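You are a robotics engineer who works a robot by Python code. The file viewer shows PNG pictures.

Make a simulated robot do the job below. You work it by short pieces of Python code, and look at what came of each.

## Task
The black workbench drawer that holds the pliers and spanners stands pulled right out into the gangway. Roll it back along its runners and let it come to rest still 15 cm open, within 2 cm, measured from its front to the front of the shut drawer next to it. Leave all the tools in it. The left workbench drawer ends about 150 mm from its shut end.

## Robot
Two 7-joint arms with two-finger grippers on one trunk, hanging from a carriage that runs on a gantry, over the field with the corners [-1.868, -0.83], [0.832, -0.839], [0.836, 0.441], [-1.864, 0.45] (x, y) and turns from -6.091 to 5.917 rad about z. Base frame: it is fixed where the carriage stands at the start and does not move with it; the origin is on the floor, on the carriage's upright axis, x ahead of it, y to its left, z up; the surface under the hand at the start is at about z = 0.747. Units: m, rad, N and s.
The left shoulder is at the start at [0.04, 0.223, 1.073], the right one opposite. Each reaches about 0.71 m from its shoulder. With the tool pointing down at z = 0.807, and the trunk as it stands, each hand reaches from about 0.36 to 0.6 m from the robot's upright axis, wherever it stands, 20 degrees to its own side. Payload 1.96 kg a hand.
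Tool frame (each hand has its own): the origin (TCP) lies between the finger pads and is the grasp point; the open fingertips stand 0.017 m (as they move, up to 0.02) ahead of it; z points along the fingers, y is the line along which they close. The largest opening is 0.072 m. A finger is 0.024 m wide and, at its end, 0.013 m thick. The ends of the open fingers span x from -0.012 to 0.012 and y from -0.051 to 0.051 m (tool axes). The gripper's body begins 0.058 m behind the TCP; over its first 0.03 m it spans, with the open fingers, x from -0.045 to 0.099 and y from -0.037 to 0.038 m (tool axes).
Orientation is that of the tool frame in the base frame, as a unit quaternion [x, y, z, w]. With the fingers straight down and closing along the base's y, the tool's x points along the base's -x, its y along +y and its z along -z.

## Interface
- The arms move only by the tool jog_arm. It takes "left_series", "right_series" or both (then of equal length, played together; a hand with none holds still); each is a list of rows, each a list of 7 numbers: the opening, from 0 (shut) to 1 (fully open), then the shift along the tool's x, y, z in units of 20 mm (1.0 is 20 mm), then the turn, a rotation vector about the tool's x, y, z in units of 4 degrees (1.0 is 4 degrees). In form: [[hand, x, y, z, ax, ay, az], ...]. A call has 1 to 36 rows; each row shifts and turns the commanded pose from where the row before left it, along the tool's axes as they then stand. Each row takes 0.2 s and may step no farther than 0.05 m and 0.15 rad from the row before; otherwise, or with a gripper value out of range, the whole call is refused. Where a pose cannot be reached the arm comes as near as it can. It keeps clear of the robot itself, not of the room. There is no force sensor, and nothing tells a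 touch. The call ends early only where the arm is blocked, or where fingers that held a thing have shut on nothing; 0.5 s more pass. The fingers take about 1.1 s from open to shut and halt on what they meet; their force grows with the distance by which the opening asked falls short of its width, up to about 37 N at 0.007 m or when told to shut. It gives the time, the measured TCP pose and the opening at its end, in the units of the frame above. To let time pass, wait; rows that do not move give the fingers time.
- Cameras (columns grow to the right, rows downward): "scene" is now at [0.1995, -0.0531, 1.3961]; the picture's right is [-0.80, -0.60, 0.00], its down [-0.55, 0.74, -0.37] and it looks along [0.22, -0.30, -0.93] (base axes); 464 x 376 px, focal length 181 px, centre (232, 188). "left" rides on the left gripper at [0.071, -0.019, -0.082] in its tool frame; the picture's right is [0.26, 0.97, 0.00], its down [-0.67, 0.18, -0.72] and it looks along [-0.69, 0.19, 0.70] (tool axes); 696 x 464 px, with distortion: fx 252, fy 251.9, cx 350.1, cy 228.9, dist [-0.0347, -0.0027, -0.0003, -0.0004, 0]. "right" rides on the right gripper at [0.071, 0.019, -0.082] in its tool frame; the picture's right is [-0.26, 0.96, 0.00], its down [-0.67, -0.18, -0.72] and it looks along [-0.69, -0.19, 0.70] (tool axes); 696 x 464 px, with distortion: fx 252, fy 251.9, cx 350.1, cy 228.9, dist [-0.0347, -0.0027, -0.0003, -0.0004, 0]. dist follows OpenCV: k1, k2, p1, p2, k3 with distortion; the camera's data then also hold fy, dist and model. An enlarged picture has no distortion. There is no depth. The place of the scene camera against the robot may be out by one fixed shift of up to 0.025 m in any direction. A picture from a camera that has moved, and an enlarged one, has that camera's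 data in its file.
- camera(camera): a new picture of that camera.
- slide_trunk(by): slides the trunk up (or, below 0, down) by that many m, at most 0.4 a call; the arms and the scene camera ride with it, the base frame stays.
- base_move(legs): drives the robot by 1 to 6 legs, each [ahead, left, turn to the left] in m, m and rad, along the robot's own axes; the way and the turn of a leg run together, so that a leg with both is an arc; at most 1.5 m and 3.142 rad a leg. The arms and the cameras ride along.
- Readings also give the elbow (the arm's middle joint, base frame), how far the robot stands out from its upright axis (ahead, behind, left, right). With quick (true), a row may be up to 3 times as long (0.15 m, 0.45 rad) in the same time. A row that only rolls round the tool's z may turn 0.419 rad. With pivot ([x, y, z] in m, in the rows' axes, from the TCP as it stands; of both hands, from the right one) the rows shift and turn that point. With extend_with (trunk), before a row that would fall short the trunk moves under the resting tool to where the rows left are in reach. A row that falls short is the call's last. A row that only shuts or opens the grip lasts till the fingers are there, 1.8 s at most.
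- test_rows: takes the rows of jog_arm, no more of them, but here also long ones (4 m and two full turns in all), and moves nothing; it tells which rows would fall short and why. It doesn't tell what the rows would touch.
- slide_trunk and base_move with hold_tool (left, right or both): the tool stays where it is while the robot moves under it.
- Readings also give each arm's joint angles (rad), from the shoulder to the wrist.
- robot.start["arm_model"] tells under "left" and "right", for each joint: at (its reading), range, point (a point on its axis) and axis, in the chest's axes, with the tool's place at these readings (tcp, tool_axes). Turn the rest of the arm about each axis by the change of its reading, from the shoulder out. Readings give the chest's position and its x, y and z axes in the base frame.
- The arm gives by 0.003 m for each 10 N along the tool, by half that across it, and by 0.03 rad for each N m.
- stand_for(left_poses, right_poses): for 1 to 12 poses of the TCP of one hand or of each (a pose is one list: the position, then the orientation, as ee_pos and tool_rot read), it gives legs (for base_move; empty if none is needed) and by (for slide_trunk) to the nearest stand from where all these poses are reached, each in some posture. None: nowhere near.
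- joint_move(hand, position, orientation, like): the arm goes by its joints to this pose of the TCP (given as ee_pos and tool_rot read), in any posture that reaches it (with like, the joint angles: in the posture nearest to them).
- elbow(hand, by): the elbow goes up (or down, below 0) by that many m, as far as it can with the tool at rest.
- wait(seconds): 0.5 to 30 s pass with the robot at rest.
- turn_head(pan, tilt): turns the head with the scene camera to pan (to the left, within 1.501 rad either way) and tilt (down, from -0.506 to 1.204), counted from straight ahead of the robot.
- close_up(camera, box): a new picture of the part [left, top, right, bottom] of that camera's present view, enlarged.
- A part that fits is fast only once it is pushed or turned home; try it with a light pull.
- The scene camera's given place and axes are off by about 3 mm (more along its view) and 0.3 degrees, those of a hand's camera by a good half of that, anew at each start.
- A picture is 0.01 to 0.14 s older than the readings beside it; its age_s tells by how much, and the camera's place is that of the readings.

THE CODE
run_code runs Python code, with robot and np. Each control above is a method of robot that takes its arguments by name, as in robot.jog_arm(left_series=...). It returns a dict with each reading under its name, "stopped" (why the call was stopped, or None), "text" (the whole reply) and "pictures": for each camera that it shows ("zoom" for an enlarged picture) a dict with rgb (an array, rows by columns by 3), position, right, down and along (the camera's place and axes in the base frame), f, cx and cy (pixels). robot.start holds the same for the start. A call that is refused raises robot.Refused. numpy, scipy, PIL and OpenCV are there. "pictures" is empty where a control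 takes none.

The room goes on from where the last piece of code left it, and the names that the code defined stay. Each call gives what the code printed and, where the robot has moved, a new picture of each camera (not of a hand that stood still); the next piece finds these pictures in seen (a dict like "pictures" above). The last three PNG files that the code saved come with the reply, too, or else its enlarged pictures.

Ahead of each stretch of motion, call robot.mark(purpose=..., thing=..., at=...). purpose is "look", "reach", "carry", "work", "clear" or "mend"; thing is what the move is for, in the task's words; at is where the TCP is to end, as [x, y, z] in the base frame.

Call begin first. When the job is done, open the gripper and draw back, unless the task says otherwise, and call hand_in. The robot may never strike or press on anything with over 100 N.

Request:
begin()

```text
The code runs in /workdir/runs/start0.
clock: 0.0
left_ee_pos: [0.3078, -0.0477, 1.0385]
left_tool_rot: [0.0, 1.0, 0.0, 0.0]
left_grip_width: 0.0722
left_joint angles: [2.602, -0.157, 1.166, 1.543, 0.946, -1.028, 0.255]
left_elbow: [0.1785, 0.1567, 1.2849]
right_ee_pos: [0.2688, -0.2964, 0.9774]
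right_tool_rot: [0.0, 1.0, 0.0, 0.001]
right_grip_width: 0.0722
right_joint angles: [2.958, -0.3, -0.597, 2.368, -0.476, -0.728, -0.241]
right_elbow: [0.1129, -0.1575, 1.3194]
trunk travel left (down, up): [-0.396, 0.444]
robot x, y, heading: [-0.0017, -0.0017, 0.001]
stands out: [0.353, 0.094, 0.281, 0.348]
chest position: [-0.0004, 0.0006, 1.0725]
chest axes: [[1.0, 0.0, 0.0], [0.0, 1.0, 0.0], [0.0, 0.0, 1.0]]
head pan, tilt: [-0.93, 1.187]
at 0 s; pictures: scene, right, left
```

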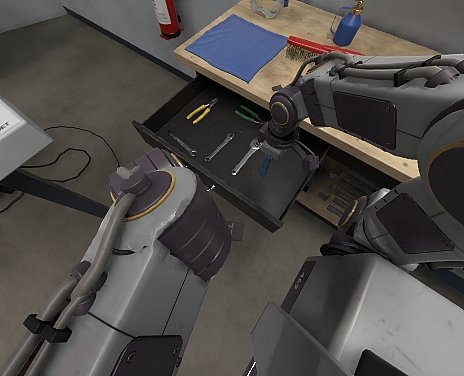

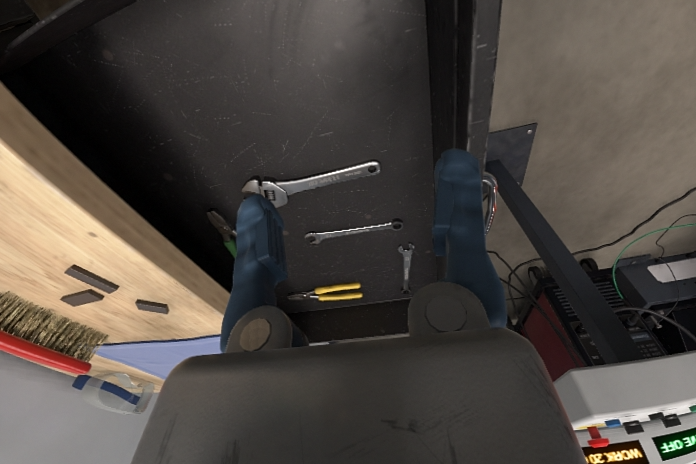

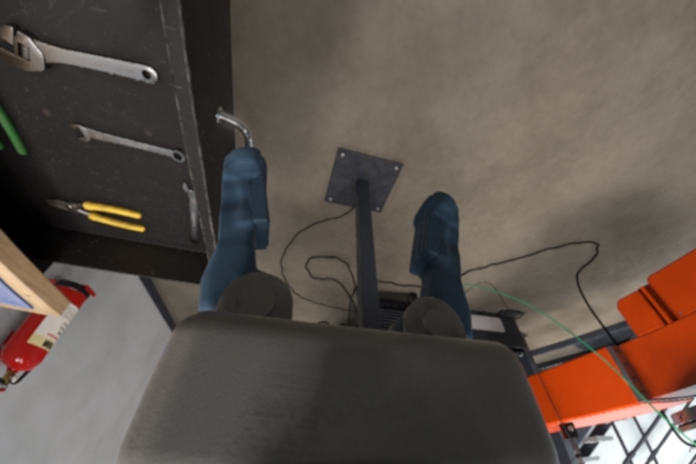

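```python
import json
s=robot.start
for k,v in s.items():
    if k not in('pictures',): print(k, v)
for c,p in s['pictures'].items():
    print(c,{k:v for k,v in p.items() if k!='rgb'})
from PIL import Image
Image.fromarray(s['pictures']['scene']['rgb']).resize((1392,1128),Image.LANCZOS).save('s.png')
```

```text
stopped None
text clock: 0.0
left_ee_pos: [0.3078, -0.0477, 1.0385]
left_tool_rot: [0.0, 1.0, 0.0, 0.0]
left_grip_width: 0.0722
left_joint angles: [2.602, -0.157, 1.166, 1.543, 0.946, -1.028, 0.255]
left_elbow: [0.1785, 0.1567, 1.2849]
right_ee_pos: [0.2688, -0.2964, 0.9774]
right_tool_rot: [0.0, 1.0, 0.0, 0.001]
right_grip_width: 0.0722
right_joint angles: [2.958, -0.3, -0.597, 2.368, -0.476, -0.728, -0.241]
right_elbow: [0.1129, -0.1575, 1.3194]
trunk travel left (down, up): [-0.396, 0.444]
robot x, y, heading: [-0.0017, -0.0017, 0.001]
stands out: [0.353, 0.094, 0.281, 0.348]
chest position: [-0.0004, 0.0006, 1.0725]
chest axes: [[1.0, 0.0, 0.0], [0.0, 1.0, 0.0], [0.0, 0.0, 1.0]]
head pan, tilt: [-0.93, 1.187]
clock 0.0
left_ee_pos [0.3078, -0.0477, 1.0385]
left_tool_rot [0.0, 1.0, 0.0, 0.0]
left_grip_width 0.0722
left_joint angles [2.602, -0.157, 1.166, 1.543, 0.946, -1.028, 0.255]
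left_elbow [0.1785, 0.1567, 1.2849]
right_ee_pos [0.2688, -0.2964, 0.9774]
right_tool_rot [0.0, 1.0, 0.0, 0.001]
right_grip_width 0.0722
right_joint angles [2.958, -0.3, -0.597, 2.368, -0.476, -0.728, -0.241]
right_elbow [0.1129, -0.1575, 1.3194]
trunk travel left (down, up) [-0.396, 0.444]
robot x, y, heading [-0.0017, -0.0017, 0.001]
stands out [0.353, 0.094, 0.281, 0.348]
chest position [-0.0004, 0.0006, 1.0725]
chest axes [[1.0, 0.0, 0.0], [0.0, 1.0, 0.0], [0.0, 0.0, 1.0]]
head pan, tilt [-0.93, 1.187]
arm_model {'left': {'at': [2.60211, -0.15656, 1.16536, 1.54305, 0.94684, -1.028, 0.25552], 'range': [[-1.15192, 2.96706], [-0.40143, 2.56563], [-2.56563, 2.56563], [0.03491, 2.51327], [-1.46608, 1.46608], [-2.00713, 2.00713], [-3.00197, 3.00197]], 'point': [[0.04, 0.1579, 0.0], [0.04, 0.2227, 0.0], [0.0797, 0.2105, 0.0663], [0.1796, 0.1569, 0.2118], [0.2503, -0.0327, 0.174], [0.3078, -0.0478, 0.1382], [0.3078, -0.0478, 0.0832]], 'axis': [[0.0, -1.0, 0.0], [-0.858, 0.0, 0.5137], [-0.5074, 0.1559, -0.8475], [0.82, 0.3896, -0.4193], [0.4998, -0.1305, 0.8562], [-0.2528, -0.9675, 0.0001], [0.0, 0.0001, 1.0]], 'slides': [False, False, False, False, False, False, False], 'tcp': [0.3078, -0.0478, -0.0348], 'tool_axes': [[-1.0, 0.0001, 0.0], [0.0001, 1.0, -0.0001], [0.0, -0.0001, -1.0]]}, 'right': {'at': [2.95868, -0.30055, -0.5976, 2.36876, -0.47717, -0.72798, -0.24086], 'range': [[-1.15192, 2.96706], [-0.40143, 2.56563], [-2.56563, 2.56563], [0.03491, 2.51327], [-1.46608, 1.46608], [-2.00713, 2.00713], [-3.00197, 3.00197]], 'point': [[0.04, -0.1579, 0.0], [0.04, -0.2227, 0.0], [0.0536, -0.1995, 0.0735], [0.1087, -0.1605, 0.2452], [0.2235, -0.2852, 0.1283], [0.2684, -0.2962, 0.0765], [0.2684, -0.2962, 0.0215]], 'axis': [[0.0, -1.0, 0.0], [0.9833, 0.0, -0.1819], [0.1737, 0.296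, 0.9393], [0.5088, 0.7896, -0.3429], [-0.725, 0.1782, -0.6653], [-0.2388, -0.9711, 0.0001], [0.0, -0.0001, -1.0]], 'slides': [False, False, False, False, False, False, False], 'tcp': [0.2684, -0.2962, -0.0965], 'tool_axes': [[-1.0, 0.0002, 0.0], [0.0002, 1.0, -0.0001], [0.0, -0.0001, -1.0]]}}
scene {'position': array([ 0.1995, -0.0531,  1.3961]), 'right': array([-0.8018, -0.5976,  0.    ]), 'down': array([-0.5542,  0.7435, -0.3743]), 'along': array([ 0.2237, -0.3001, -0.9273]), 'f': 180.8, 'cx': 232.0, 'cy': 188.0, 'age_s': 0.051}
right {'position': array([ 0.1971, -0.2772,  1.0583]), 'right': array([ 2.627e-01,  9.649e-01, -2.000e-04]), 'down': array([ 0.6748, -0.1837,  0.7147]), 'along': array([ 0.6896, -0.1879, -0.6994]), 'f': 252.0, 'cx': 350.1, 'cy': 228.9, 'fy': 251.9, 'dist': array([-0.0347, -0.0027, -0.0003, -0.0004,  0.    ]), 'model': 'radial', 'age_s': 0.048}
left {'position': array([ 0.2375, -0.0665,  1.1198]), 'right': array([-2.617e-01,  9.651e-01, -6.000e-04]), 'down': array([0.6755, 0.1835, 0.7141]), 'along': array([ 0.6893,  0.1866, -0.7001]), 'f': 252.0, 'cx': 350.1, 'cy': 228.9, 'fy': 251.9, 'dist': array([-0.0347, -0.0027, -0.0003, -0.0004,  0.    ]), 'model': 'radial', 'age_s': 0.034}
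at 0 s; pictures: s.png
```

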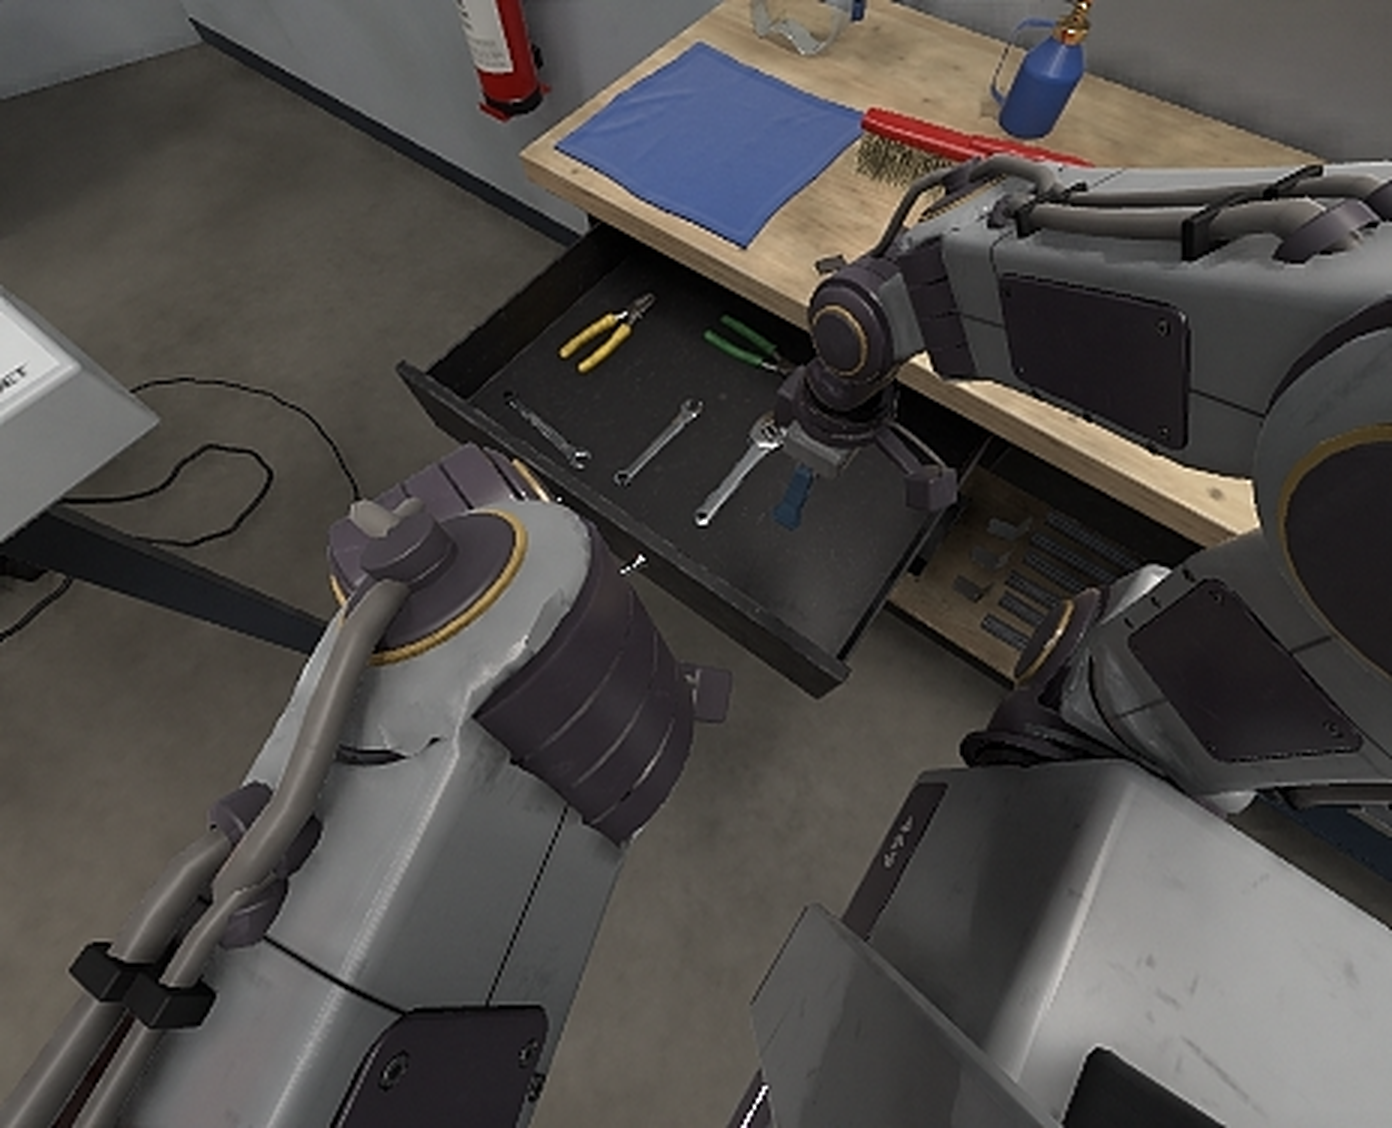

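```python
import cv2
P={}
def zoom(cam,box,name):
    r=robot.close_up(camera=cam,box=box)
    p=r['pictures']['zoom']; P[name]=p
    Image.fromarray(p['rgb']).save(name+'.png'); print(name,p['rgb'].shape,{k:v for k,v in p.items() if k!='rgb'})
    return p
zoom('scene',[120,60,300,240],'z1')
zoom('scene',[240,100,400,260],'z2')
zoom('left',[100,0,400,300],'z3')
```

```text
z1 (376, 464, 3) {'position': array([ 0.1995, -0.0531,  1.3961]), 'right': array([-0.8018, -0.5976,  0.    ]), 'down': array([-0.5542,  0.7435, -0.3743]), 'along': array([ 0.2237, -0.3001, -0.9273]), 'f': 377.7, 'cx': 278.0, 'cy': 267.4, 'age_s': 0.051}
z2 (376, 464, 3) {'position': array([ 0.1995, -0.0531,  1.3961]), 'right': array([-0.8018, -0.5976,  0.    ]), 'down': array([-0.5542,  0.7435, -0.3743]), 'along': array([ 0.2237, -0.3001, -0.9273]), 'f': 424.9, 'cx': 25.2, 'cy': 206.8, 'age_s': 0.051}
z3 (460, 696, 3) {'position': array([ 0.2375, -0.0665,  1.1198]), 'right': array([-2.617e-01,  9.651e-01, -6.000e-04]), 'down': array([0.6755, 0.1835, 0.7141]), 'along': array([ 0.6893,  0.1866, -0.7001]), 'f': 356.5, 'cx': 504.8, 'cy': 354.3, 'age_s': 0.034}
at 0 s; pictures: z1.png, z2.png, z3.png
```

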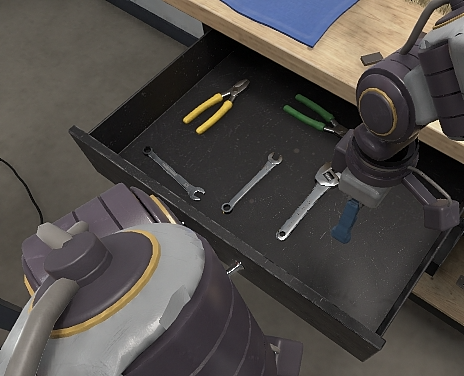

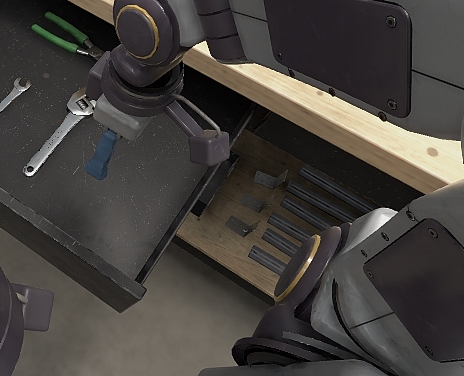

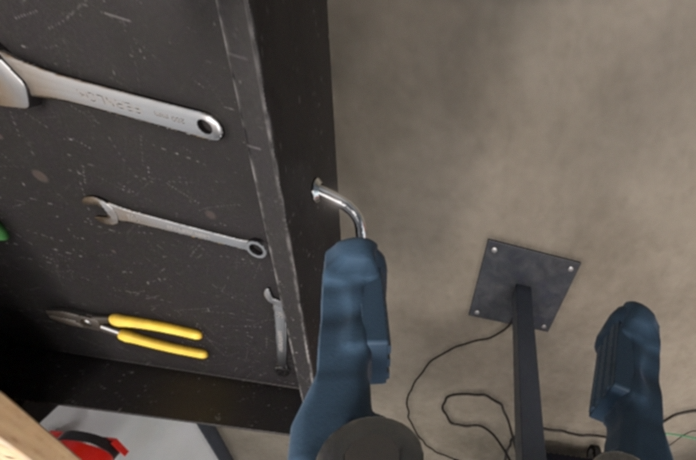

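```python
def zoom(cam,box,name,gamma=0.6,sc=2):
    r=robot.close_up(camera=cam,box=box)
    p=r['pictures']['zoom']; P[name]=p
    a=(255*(p['rgb']/255.)**gamma).astype(np.uint8)
    im=Image.fromarray(a); im=im.resize((im.width*sc,im.height*sc),Image.LANCZOS)
    im.save(name+'.png'); print(name,p['rgb'].shape,{k:v for k,v in p.items() if k in('f','cx','cy')})
    return p
zoom('scene',[290,120,380,200],'a1')
zoom('scene',[250,170,330,240],'a2')
zoom('scene',[120,60,220,150],'a3')
```

```text
a1 (376, 464, 3) {'f': 849.8, 'cx': -252.1, 'cy': 319.6}
a2 (376, 464, 3) {'f': 971.2, 'cx': -79.5, 'cy': 96.7}
a3 (376, 464, 3) {'f': 755.4, 'cx': 491.0, 'cy': 534.8}
at 0 s; pictures: a1.png, a2.png, a3.png
```

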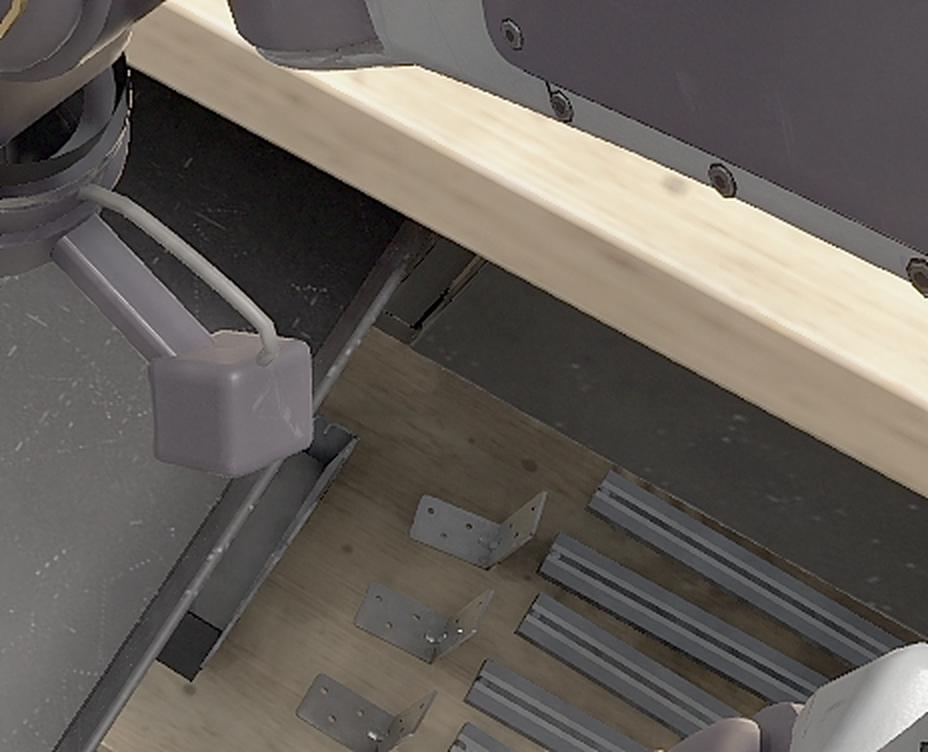

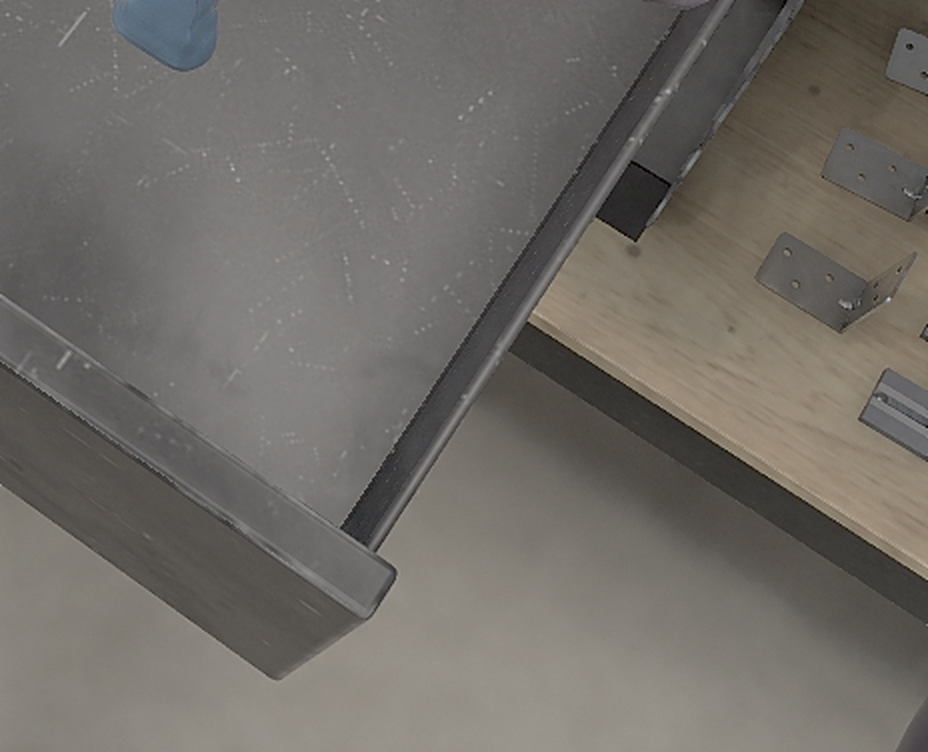

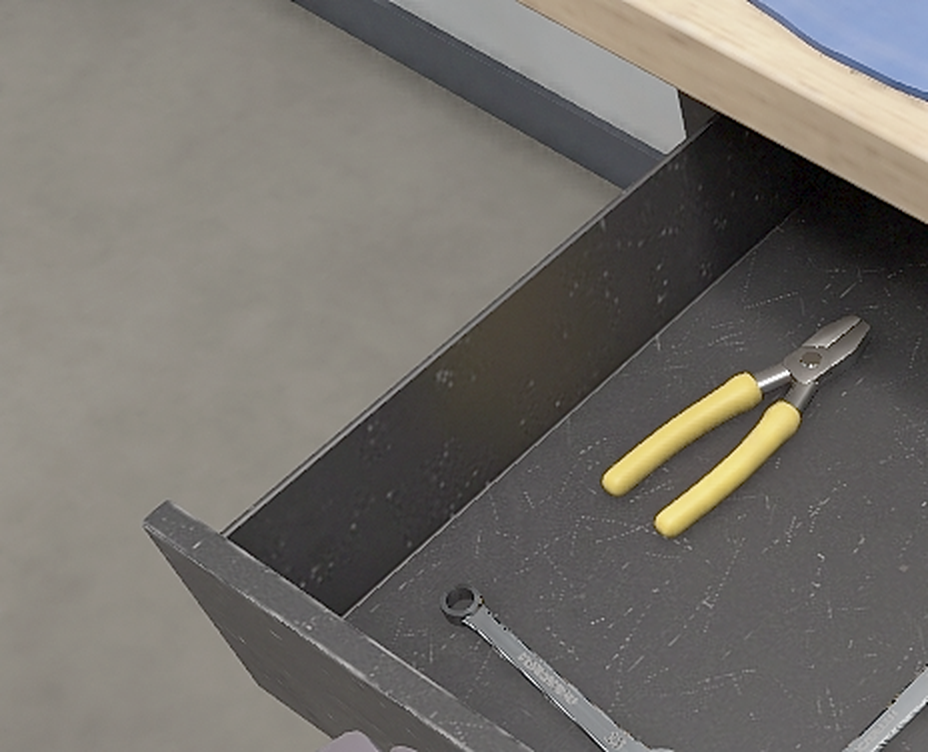

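```python
zoom('right',[330,120,540,290],'b1')
zoom('left',[120,40,300,200],'b2')
zoom('scene',[190,130,260,200],'b3')
```

```text
b1 (460, 696, 3) {'f': 661.9, 'cx': 117.2, 'cy': 294.8}
b2 (460, 696, 3) {'f': 673.3, 'cx': 741.9, 'cy': 537.0}
b3 (376, 464, 3) {'f': 971.2, 'cx': 269.6, 'cy': 311.5}
at 0 s; pictures: b1.png, b2.png, b3.png
```

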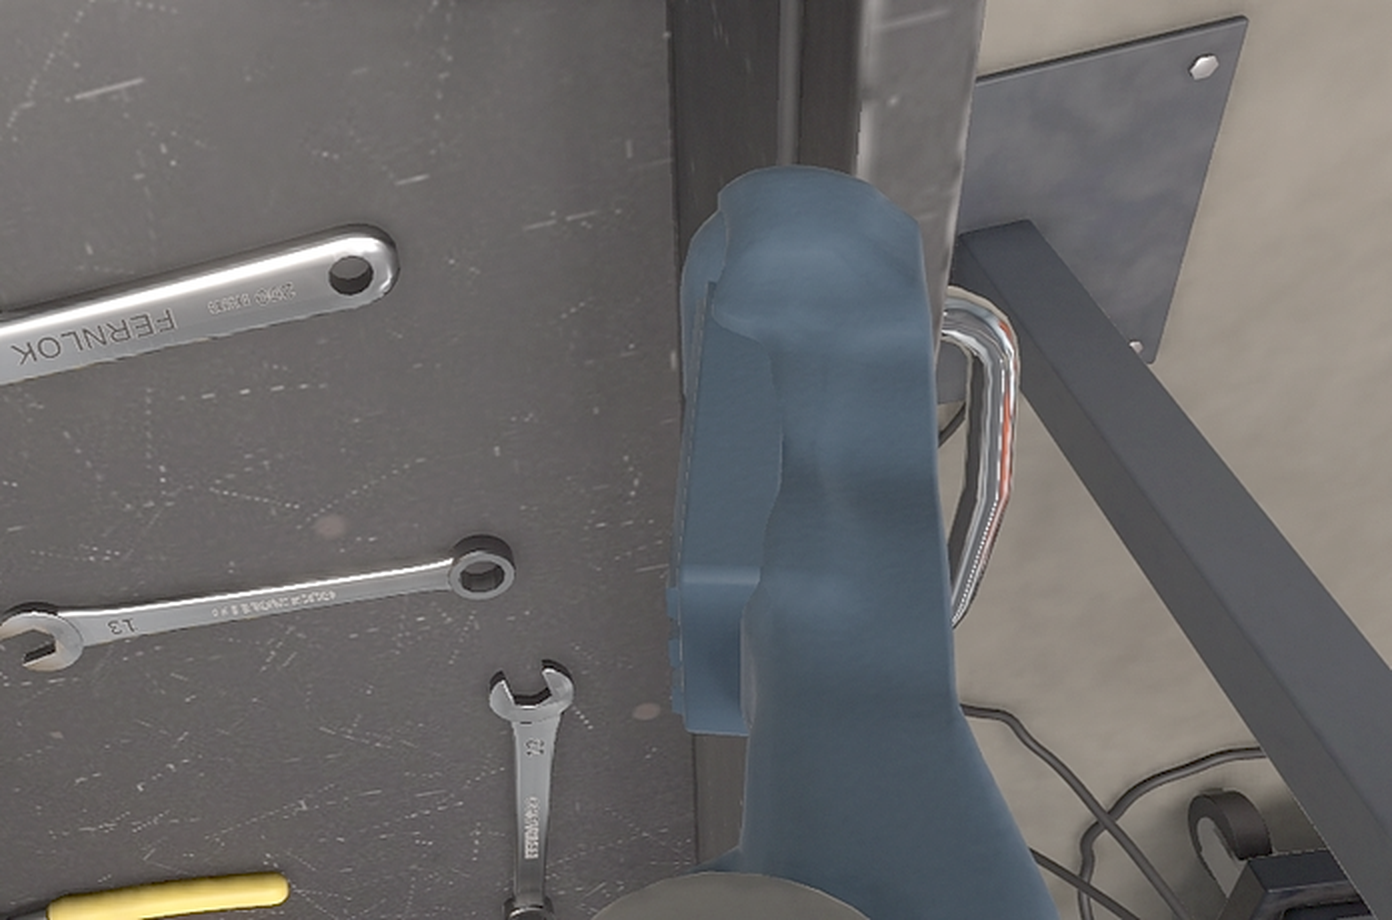

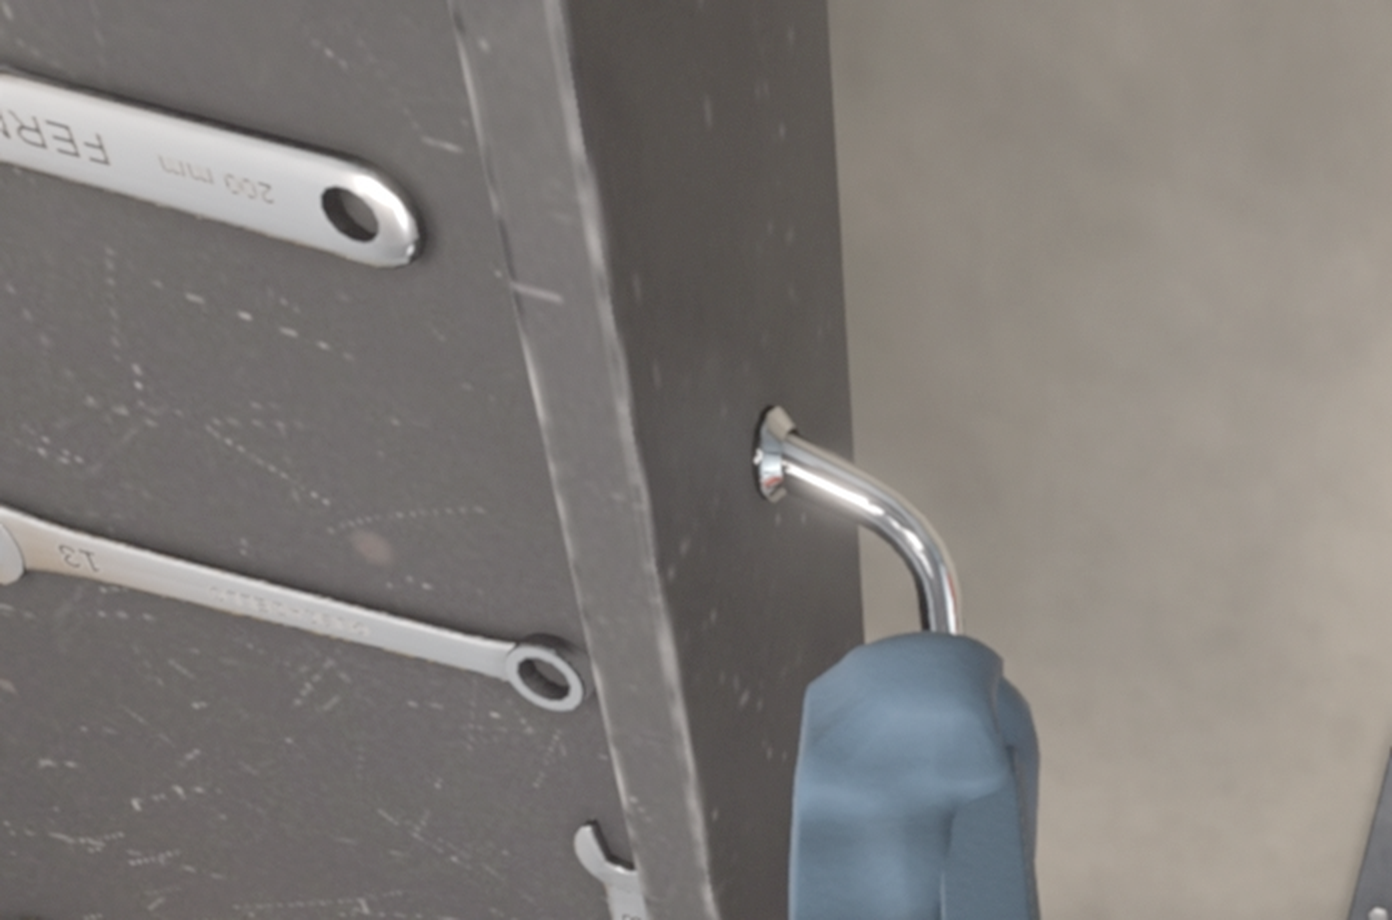

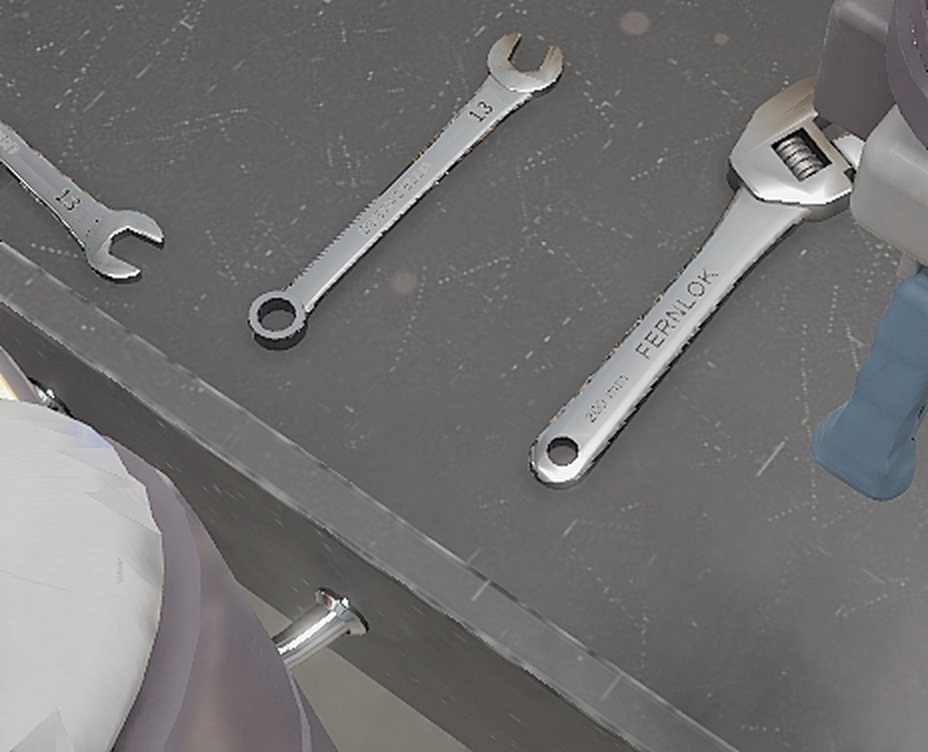

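```python
def ray(p,u,v,sc=2):
    if isinstance(p,str): p=P[p]
    if sc!=1:
        u=(u+0.5)/sc-0.5; v=(v+0.5)/sc-0.5
    fy=p.get('fy',p['f'])
    if 'dist' in p and p['dist'] is not None:
        K=np.array([[p['f'],0,p['cx']],[0,fy,p['cy']],[0,0,1]])
        x,y=cv2.undistortPoints(np.array([[[u,v]]],float),K,np.array(p['dist'],float))[0,0]
    else:
        x=(u-p['cx'])/p['f']; y=(v-p['cy'])/fy
    d=np.array(p['along'])+x*np.array(p['right'])+y*np.array(p['down'])
    return np.array(p['position'],float),d/np.linalg.norm(d)
def tri(*rays):
    A=np.zeros((3,3));b=np.zeros(3)
    for o,d in rays:
        M=np.eye(3)-np.outer(d,d);A+=M;b+=M@o
    X=np.linalg.solve(A,b)
    return X.round(4),[round(float(np.linalg.norm(np.cross(X-o,d))),4) for o,d in rays]
def hit(r,ax,val):
    o,d=r; return (o+d*(val-o[ax])/d[ax]).round(4)
np.set_printoptions(suppress=True,precision=4)
for n,a,b,c in [('hole',(350,274),(349,213),(562,450)),('ring',(482,573),(543,677),(276,314)),('spot',(330,526),(371,546),(403,282))]:
    print(n,tri(ray('b1',*a),ray('b2',*b)),tri(ray('b1',*a),ray('b2',*b),ray('b3',*c)))
print('handle base',tri(ray('b2',772,453),ray('b3',343,611)))
print('scratch',tri(ray('b2',537,293),ray('b3',482,589)))
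```

```text
hole (array([ 0.3859, -0.2978,  0.7604]), [0.0001, 0.0001]) (array([ 0.3837, -0.3024,  0.7669]), [0.0053, 0.0075, 0.0124])
ring (array([ 0.5018, -0.2794,  0.7624]), [0.0001, 0.0001]) (array([ 0.501 , -0.2848,  0.7665]), [0.0058, 0.0068, 0.0124])
spot (array([ 0.4778, -0.3227,  0.7529]), [0.0004, 0.0004]) (array([ 0.4771, -0.3281,  0.7565]), [0.0058, 0.0068, 0.0124])
handle base (array([ 0.4196, -0.2191,  0.7484]), [0.0066, 0.0066])
scratch (array([ 0.3705, -0.241 ,  0.801 ]), [0.0056, 0.0056])
at 0 s; pictures: none, as the robot has not moved
```

```python
zoom('right',[250,200,450,350],'c1')
zoom('left',[30,150,230,300],'c2')
zoom('scene',[150,80,260,165],'c3')
```

```text
c1 (460, 696, 3) {'f': 761.6, 'cx': 347.9, 'cy': 87.7}
c2 (460, 696, 3) {'f': 710.4, 'cx': 1008.5, 'cy': 241.3}
c3 (376, 464, 3) {'f': 762.7, 'cx': 345.9, 'cy': 464.3}
at 0 s; pictures: c1.png, c2.png, c3.png
```

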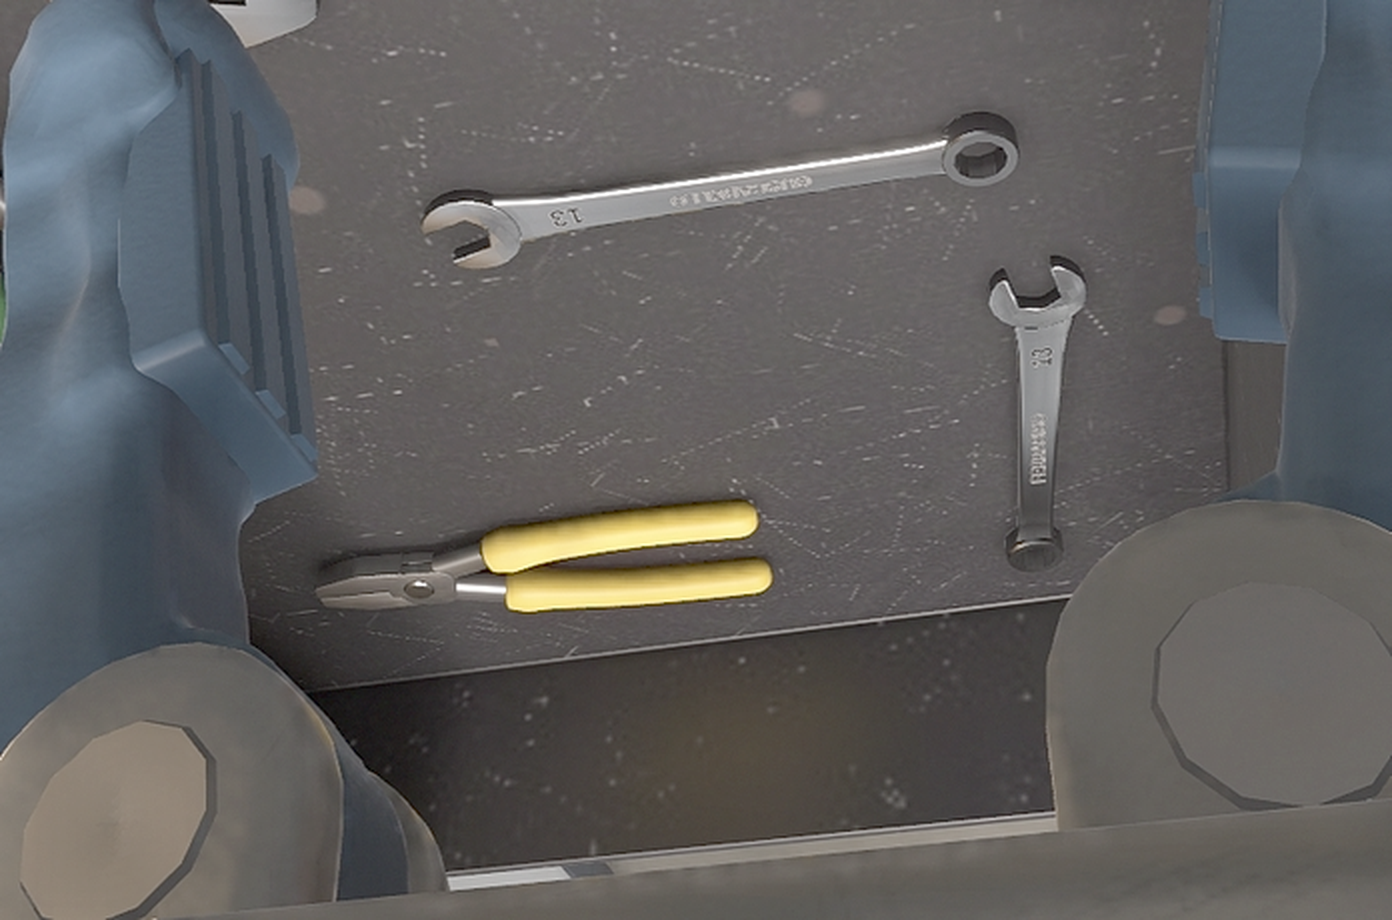

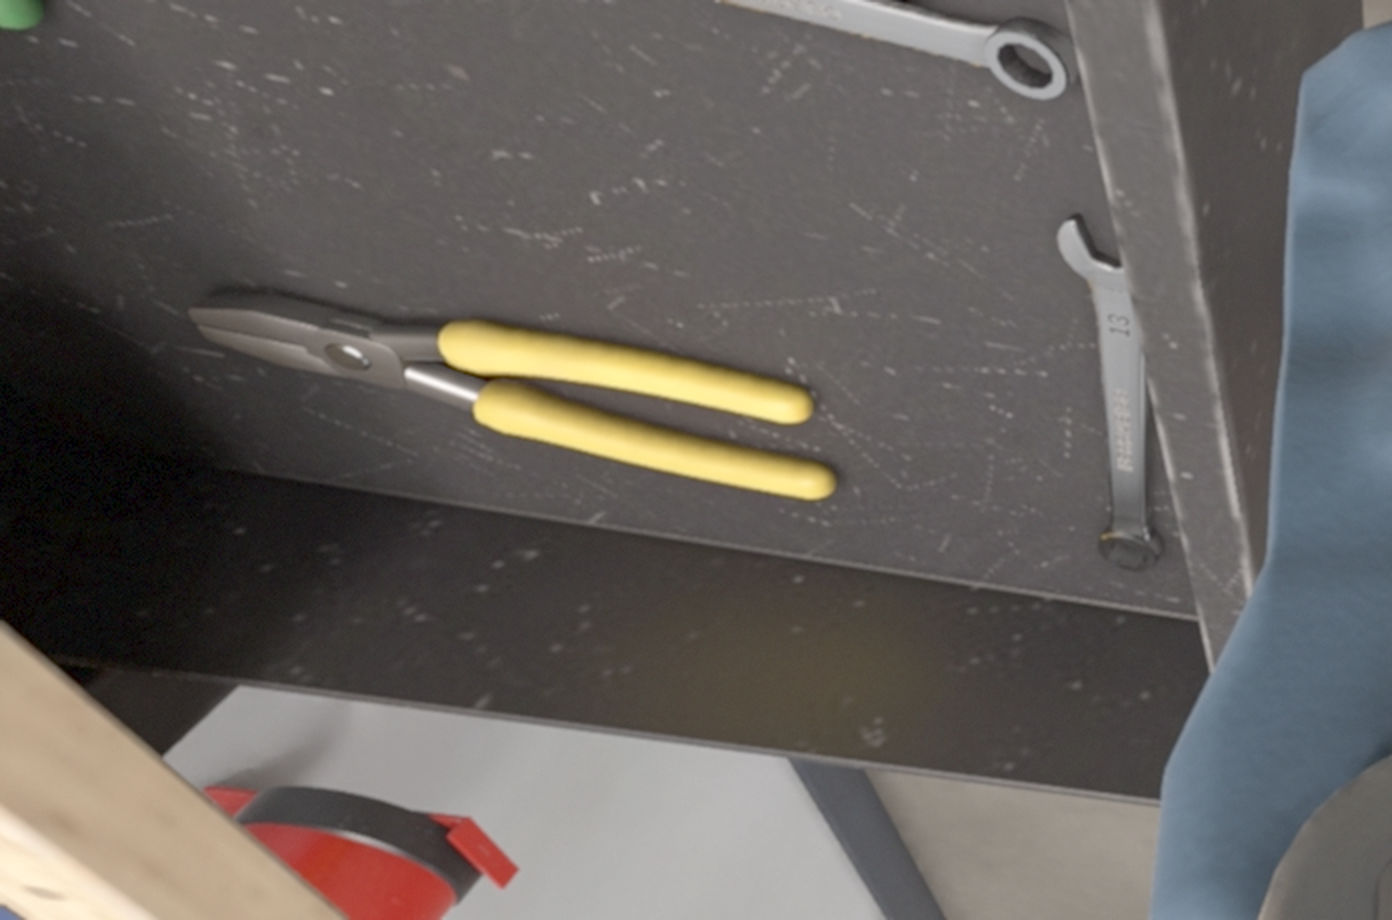

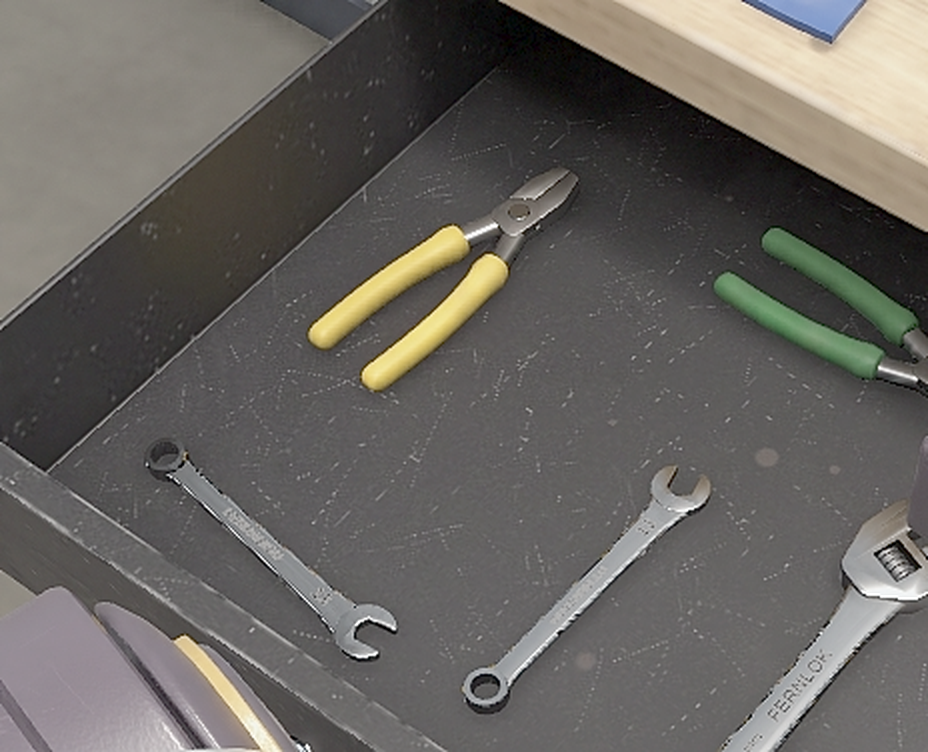

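```python
C=[(('b1',350,274),('b2',349,213),('b3',562,450)),(('b1',482,573),('b2',543,677),('b3',276,314)),(('b1',330,526),('b2',371,546),('b3',403,282)),
(('c1',419,589),('c2',347,356),('c3',519,211)),(('c1',1034,552),('c2',1129,551),('c3',164,455)),(('c1',742,519),('c2',795,405),('c3',375,377)),(('c1',757,577),('c2',818,481),('c3',321,335)),(('c1',893,799),('c2',874,733),('c3',148,229))]
A=np.zeros((3,3));b=np.zeros(3);XS=[]
for r,l,sn in C:
    X,e=tri(ray(*r),ray(*l)); print(X,e); XS.append(X)
    o,d=ray(*sn); M=np.eye(3)-np.outer(d,d);A+=M;b+=M@(X-o)
sh=np.linalg.solve(A,b);print('shift',sh,np.linalg.norm(sh))
for (r,l,sn),X in zip(C,XS):
    o,d=ray(*sn);print(np.linalg.norm(np.cross(X-o-sh,d)))
def sray(n,u,v,sc=2):
    o,d=ray(n,u,v,sc);return o+sh,d
print('handle base',tri(ray('b2',772,453),sray('b3',343,611)))
print('scratch',tri(ray('b2',537,293),sray('b3',482,589)))
```

```text
[ 0.3859 -0.2978  0.7604] [0.0001, 0.0001]
[ 0.5018 -0.2794  0.7624] [0.0001, 0.0001]
[ 0.4778 -0.3227  0.7529] [0.0004, 0.0004]
[ 0.6742 -0.5162  0.7649] [0.0009, 0.0009]
[ 0.7176 -0.2879  0.7598] [0.0008, 0.0008]
[ 0.6692 -0.3882  0.7577] [0.0012, 0.0012]
[ 0.7083 -0.392   0.7588] [0.0016, 0.0016]
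[ 0.7639 -0.3551  0.8254] [0.0021, 0.0021]
shift [ 0.0034  0.0138 -0.0158] 0.021273591618849782
0.00039024613164787556
0.0007053348275193209
0.0002769508256357667
0.00027159367620307583
0.0008343390425949329
0.001757333521221457
0.0008570041978145895
0.0013526238829396611
handle base (array([ 0.394 , -0.1906,  0.8075]), [0.0001, 0.0001])
scratch (array([ 0.3482, -0.2052,  0.8624]), [0.0006, 0.0006])
at 0 s; pictures: none, as the robot has not moved
```

```python
def plane(r1,r2):
    n=np.cross(r1[1],r2[1]);n/=np.linalg.norm(n);return n,n@r1[0]
def line2(p1,p2,xs=(0.2,0.45,0.7)):
    for x in xs:
        print('  ',np.linalg.solve(np.array([p1[0],p2[0],[1,0,0]]),[p1[1],p2[1],x]))
pl=plane(ray('b2',568,0),ray('b2',718,900)); pr=plane(ray('b1',985,0),ray('b1',945,300)); ps=plane(sray('a2',368,617),sray('a3',144,524))
print('outer top L-R');line2(pl,pr);print('L-S');line2(pl,ps)
for z in (0.858,0.862):
    print(z,'near',hit(sray('a2',370,617),2,z),hit(sray('a2',396,572),2,z),'far',hit(sray('a3',144,524),2,z),hit(sray('a3',167,501),2,z))
for y in(-0.192,-0.195):
    print('bottom',hit(sray('a2',277,680),1,y),hit(sray('a3',258,685),1,y),hit(ray('b2',828,0),1,y),hit(ray('b2',863,640),1,y))
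for z in (0.735,0.745,0.755):
    print('nb bottom',z,hit(sray('a1',412,345),2,z),hit(sray('a1',900,634),2,z))
for z in (0.88,0.9,0.92):
    print('bench top edge',z,hit(sray('a1',170,5),2,z),hit(sray('a1',927,415),2,z),'lower',hit(sray('a1',131,80),2,z),hit(sray('a1',927,497),2,z),hit(sray('a3',522,0),2,z),hit(sray('a3',927,223),2,z))
```

```text
outer top L-R
   [ 0.2    -0.1917  0.8614]
   [ 0.45   -0.1924  0.8614]
   [ 0.7    -0.1931  0.8614]
L-S
   [ 0.2    -0.1971  0.8503]
   [ 0.45   -0.1969  0.8521]
   [ 0.7    -0.1968  0.8539]
0.858 near [ 0.1433 -0.195   0.858 ] [ 0.1438 -0.2095  0.858 ] far [ 0.7759 -0.1957  0.858 ] [ 0.7776 -0.2104  0.858 ]
0.862 near [ 0.1437 -0.1938  0.862 ] [ 0.1443 -0.2082  0.862 ] far [ 0.7716 -0.1945  0.862 ] [ 0.7732 -0.2091  0.862 ]
bottom [ 0.1445 -0.192   0.7517] [ 0.7665 -0.192   0.7546] [ 0.3186 -0.192   0.7494] [ 0.4712 -0.192   0.7526]
bottom [ 0.1434 -0.195   0.7393] [ 0.7776 -0.195   0.7423] [ 0.3205 -0.195   0.7406] [ 0.4768 -0.195   0.7438]
nb bottom 0.735 [ 0.1189 -0.6012  0.735 ] [-0.1014 -0.5941  0.735 ]
nb bottom 0.745 [ 0.1202 -0.5925  0.745 ] [-0.0967 -0.5855  0.745 ]
nb bottom 0.755 [ 0.1215 -0.5838  0.755 ] [-0.0919 -0.5769  0.755 ]
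bench top edge 0.88 [ 0.2746 -0.5568  0.88  ] [-0.0125 -0.553   0.88  ] lower [ 0.2693 -0.5172  0.88  ] [-0.0231 -0.5226  0.88  ] [ 0.8531 -0.5263  0.88  ] [ 0.5961 -0.5239  0.88  ]
bench top edge 0.9 [ 0.2717 -0.5361  0.9   ] [-0.0039 -0.5325  0.9   ] lower [ 0.2667 -0.4981  0.9   ] [-0.0141 -0.5033  0.9   ] [ 0.8271 -0.5068  0.9   ] [ 0.5804 -0.5046  0.9   ]
bench top edge 0.92 [ 0.2688 -0.5154  0.92  ] [ 0.0047 -0.512   0.92  ] lower [ 0.264 -0.479  0.92 ] [-0.005 -0.484  0.92 ] [ 0.8011 -0.4873  0.92  ] [ 0.5646 -0.4852  0.92  ]
at 0 s; pictures: none, as the robot has not moved
```

```python
zoom('scene',[305,130,365,180],'d1',gamma=0.45,sc=3)
zoom('scene',[345,150,415,205],'d2',gamma=0.45,sc=3)
zoom('right',[0,0,170,115],'d3',gamma=0.45,sc=2)
for z in (0.8075,):
    print(hit(ray('b2',940,625),2,z),hit(ray('b2',925,560),2,z),hit(ray('b2',870,500),2,z),hit(ray('b1',995,400),2,z),hit(ray('b1',990,470),2,z),hit(ray('b1',978,540),2,z),hit(sray('b3',45,400),2,z))
```

```text
d1 (376, 464, 3) {'f': 1359.7, 'cx': -542.6, 'cy': 436.2}
d2 (376, 464, 3) {'f': 1198.5, 'cx': -749.0, 'cy': 257.6}
d3 (460, 696, 3) {'f': 698.2, 'cx': 1203.8, 'cy': 783.9}
[ 0.4271 -0.1546  0.8075] [ 0.4108 -0.1578  0.8075] [ 0.3993 -0.1697  0.8075] [ 0.4296 -0.1545  0.8075] [ 0.4525 -0.1528  0.8075] [ 0.4772 -0.1527  0.8075] [ 0.5214 -0.1905  0.8075]
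at 0 s; pictures: d1.png, d2.png, d3.png
```

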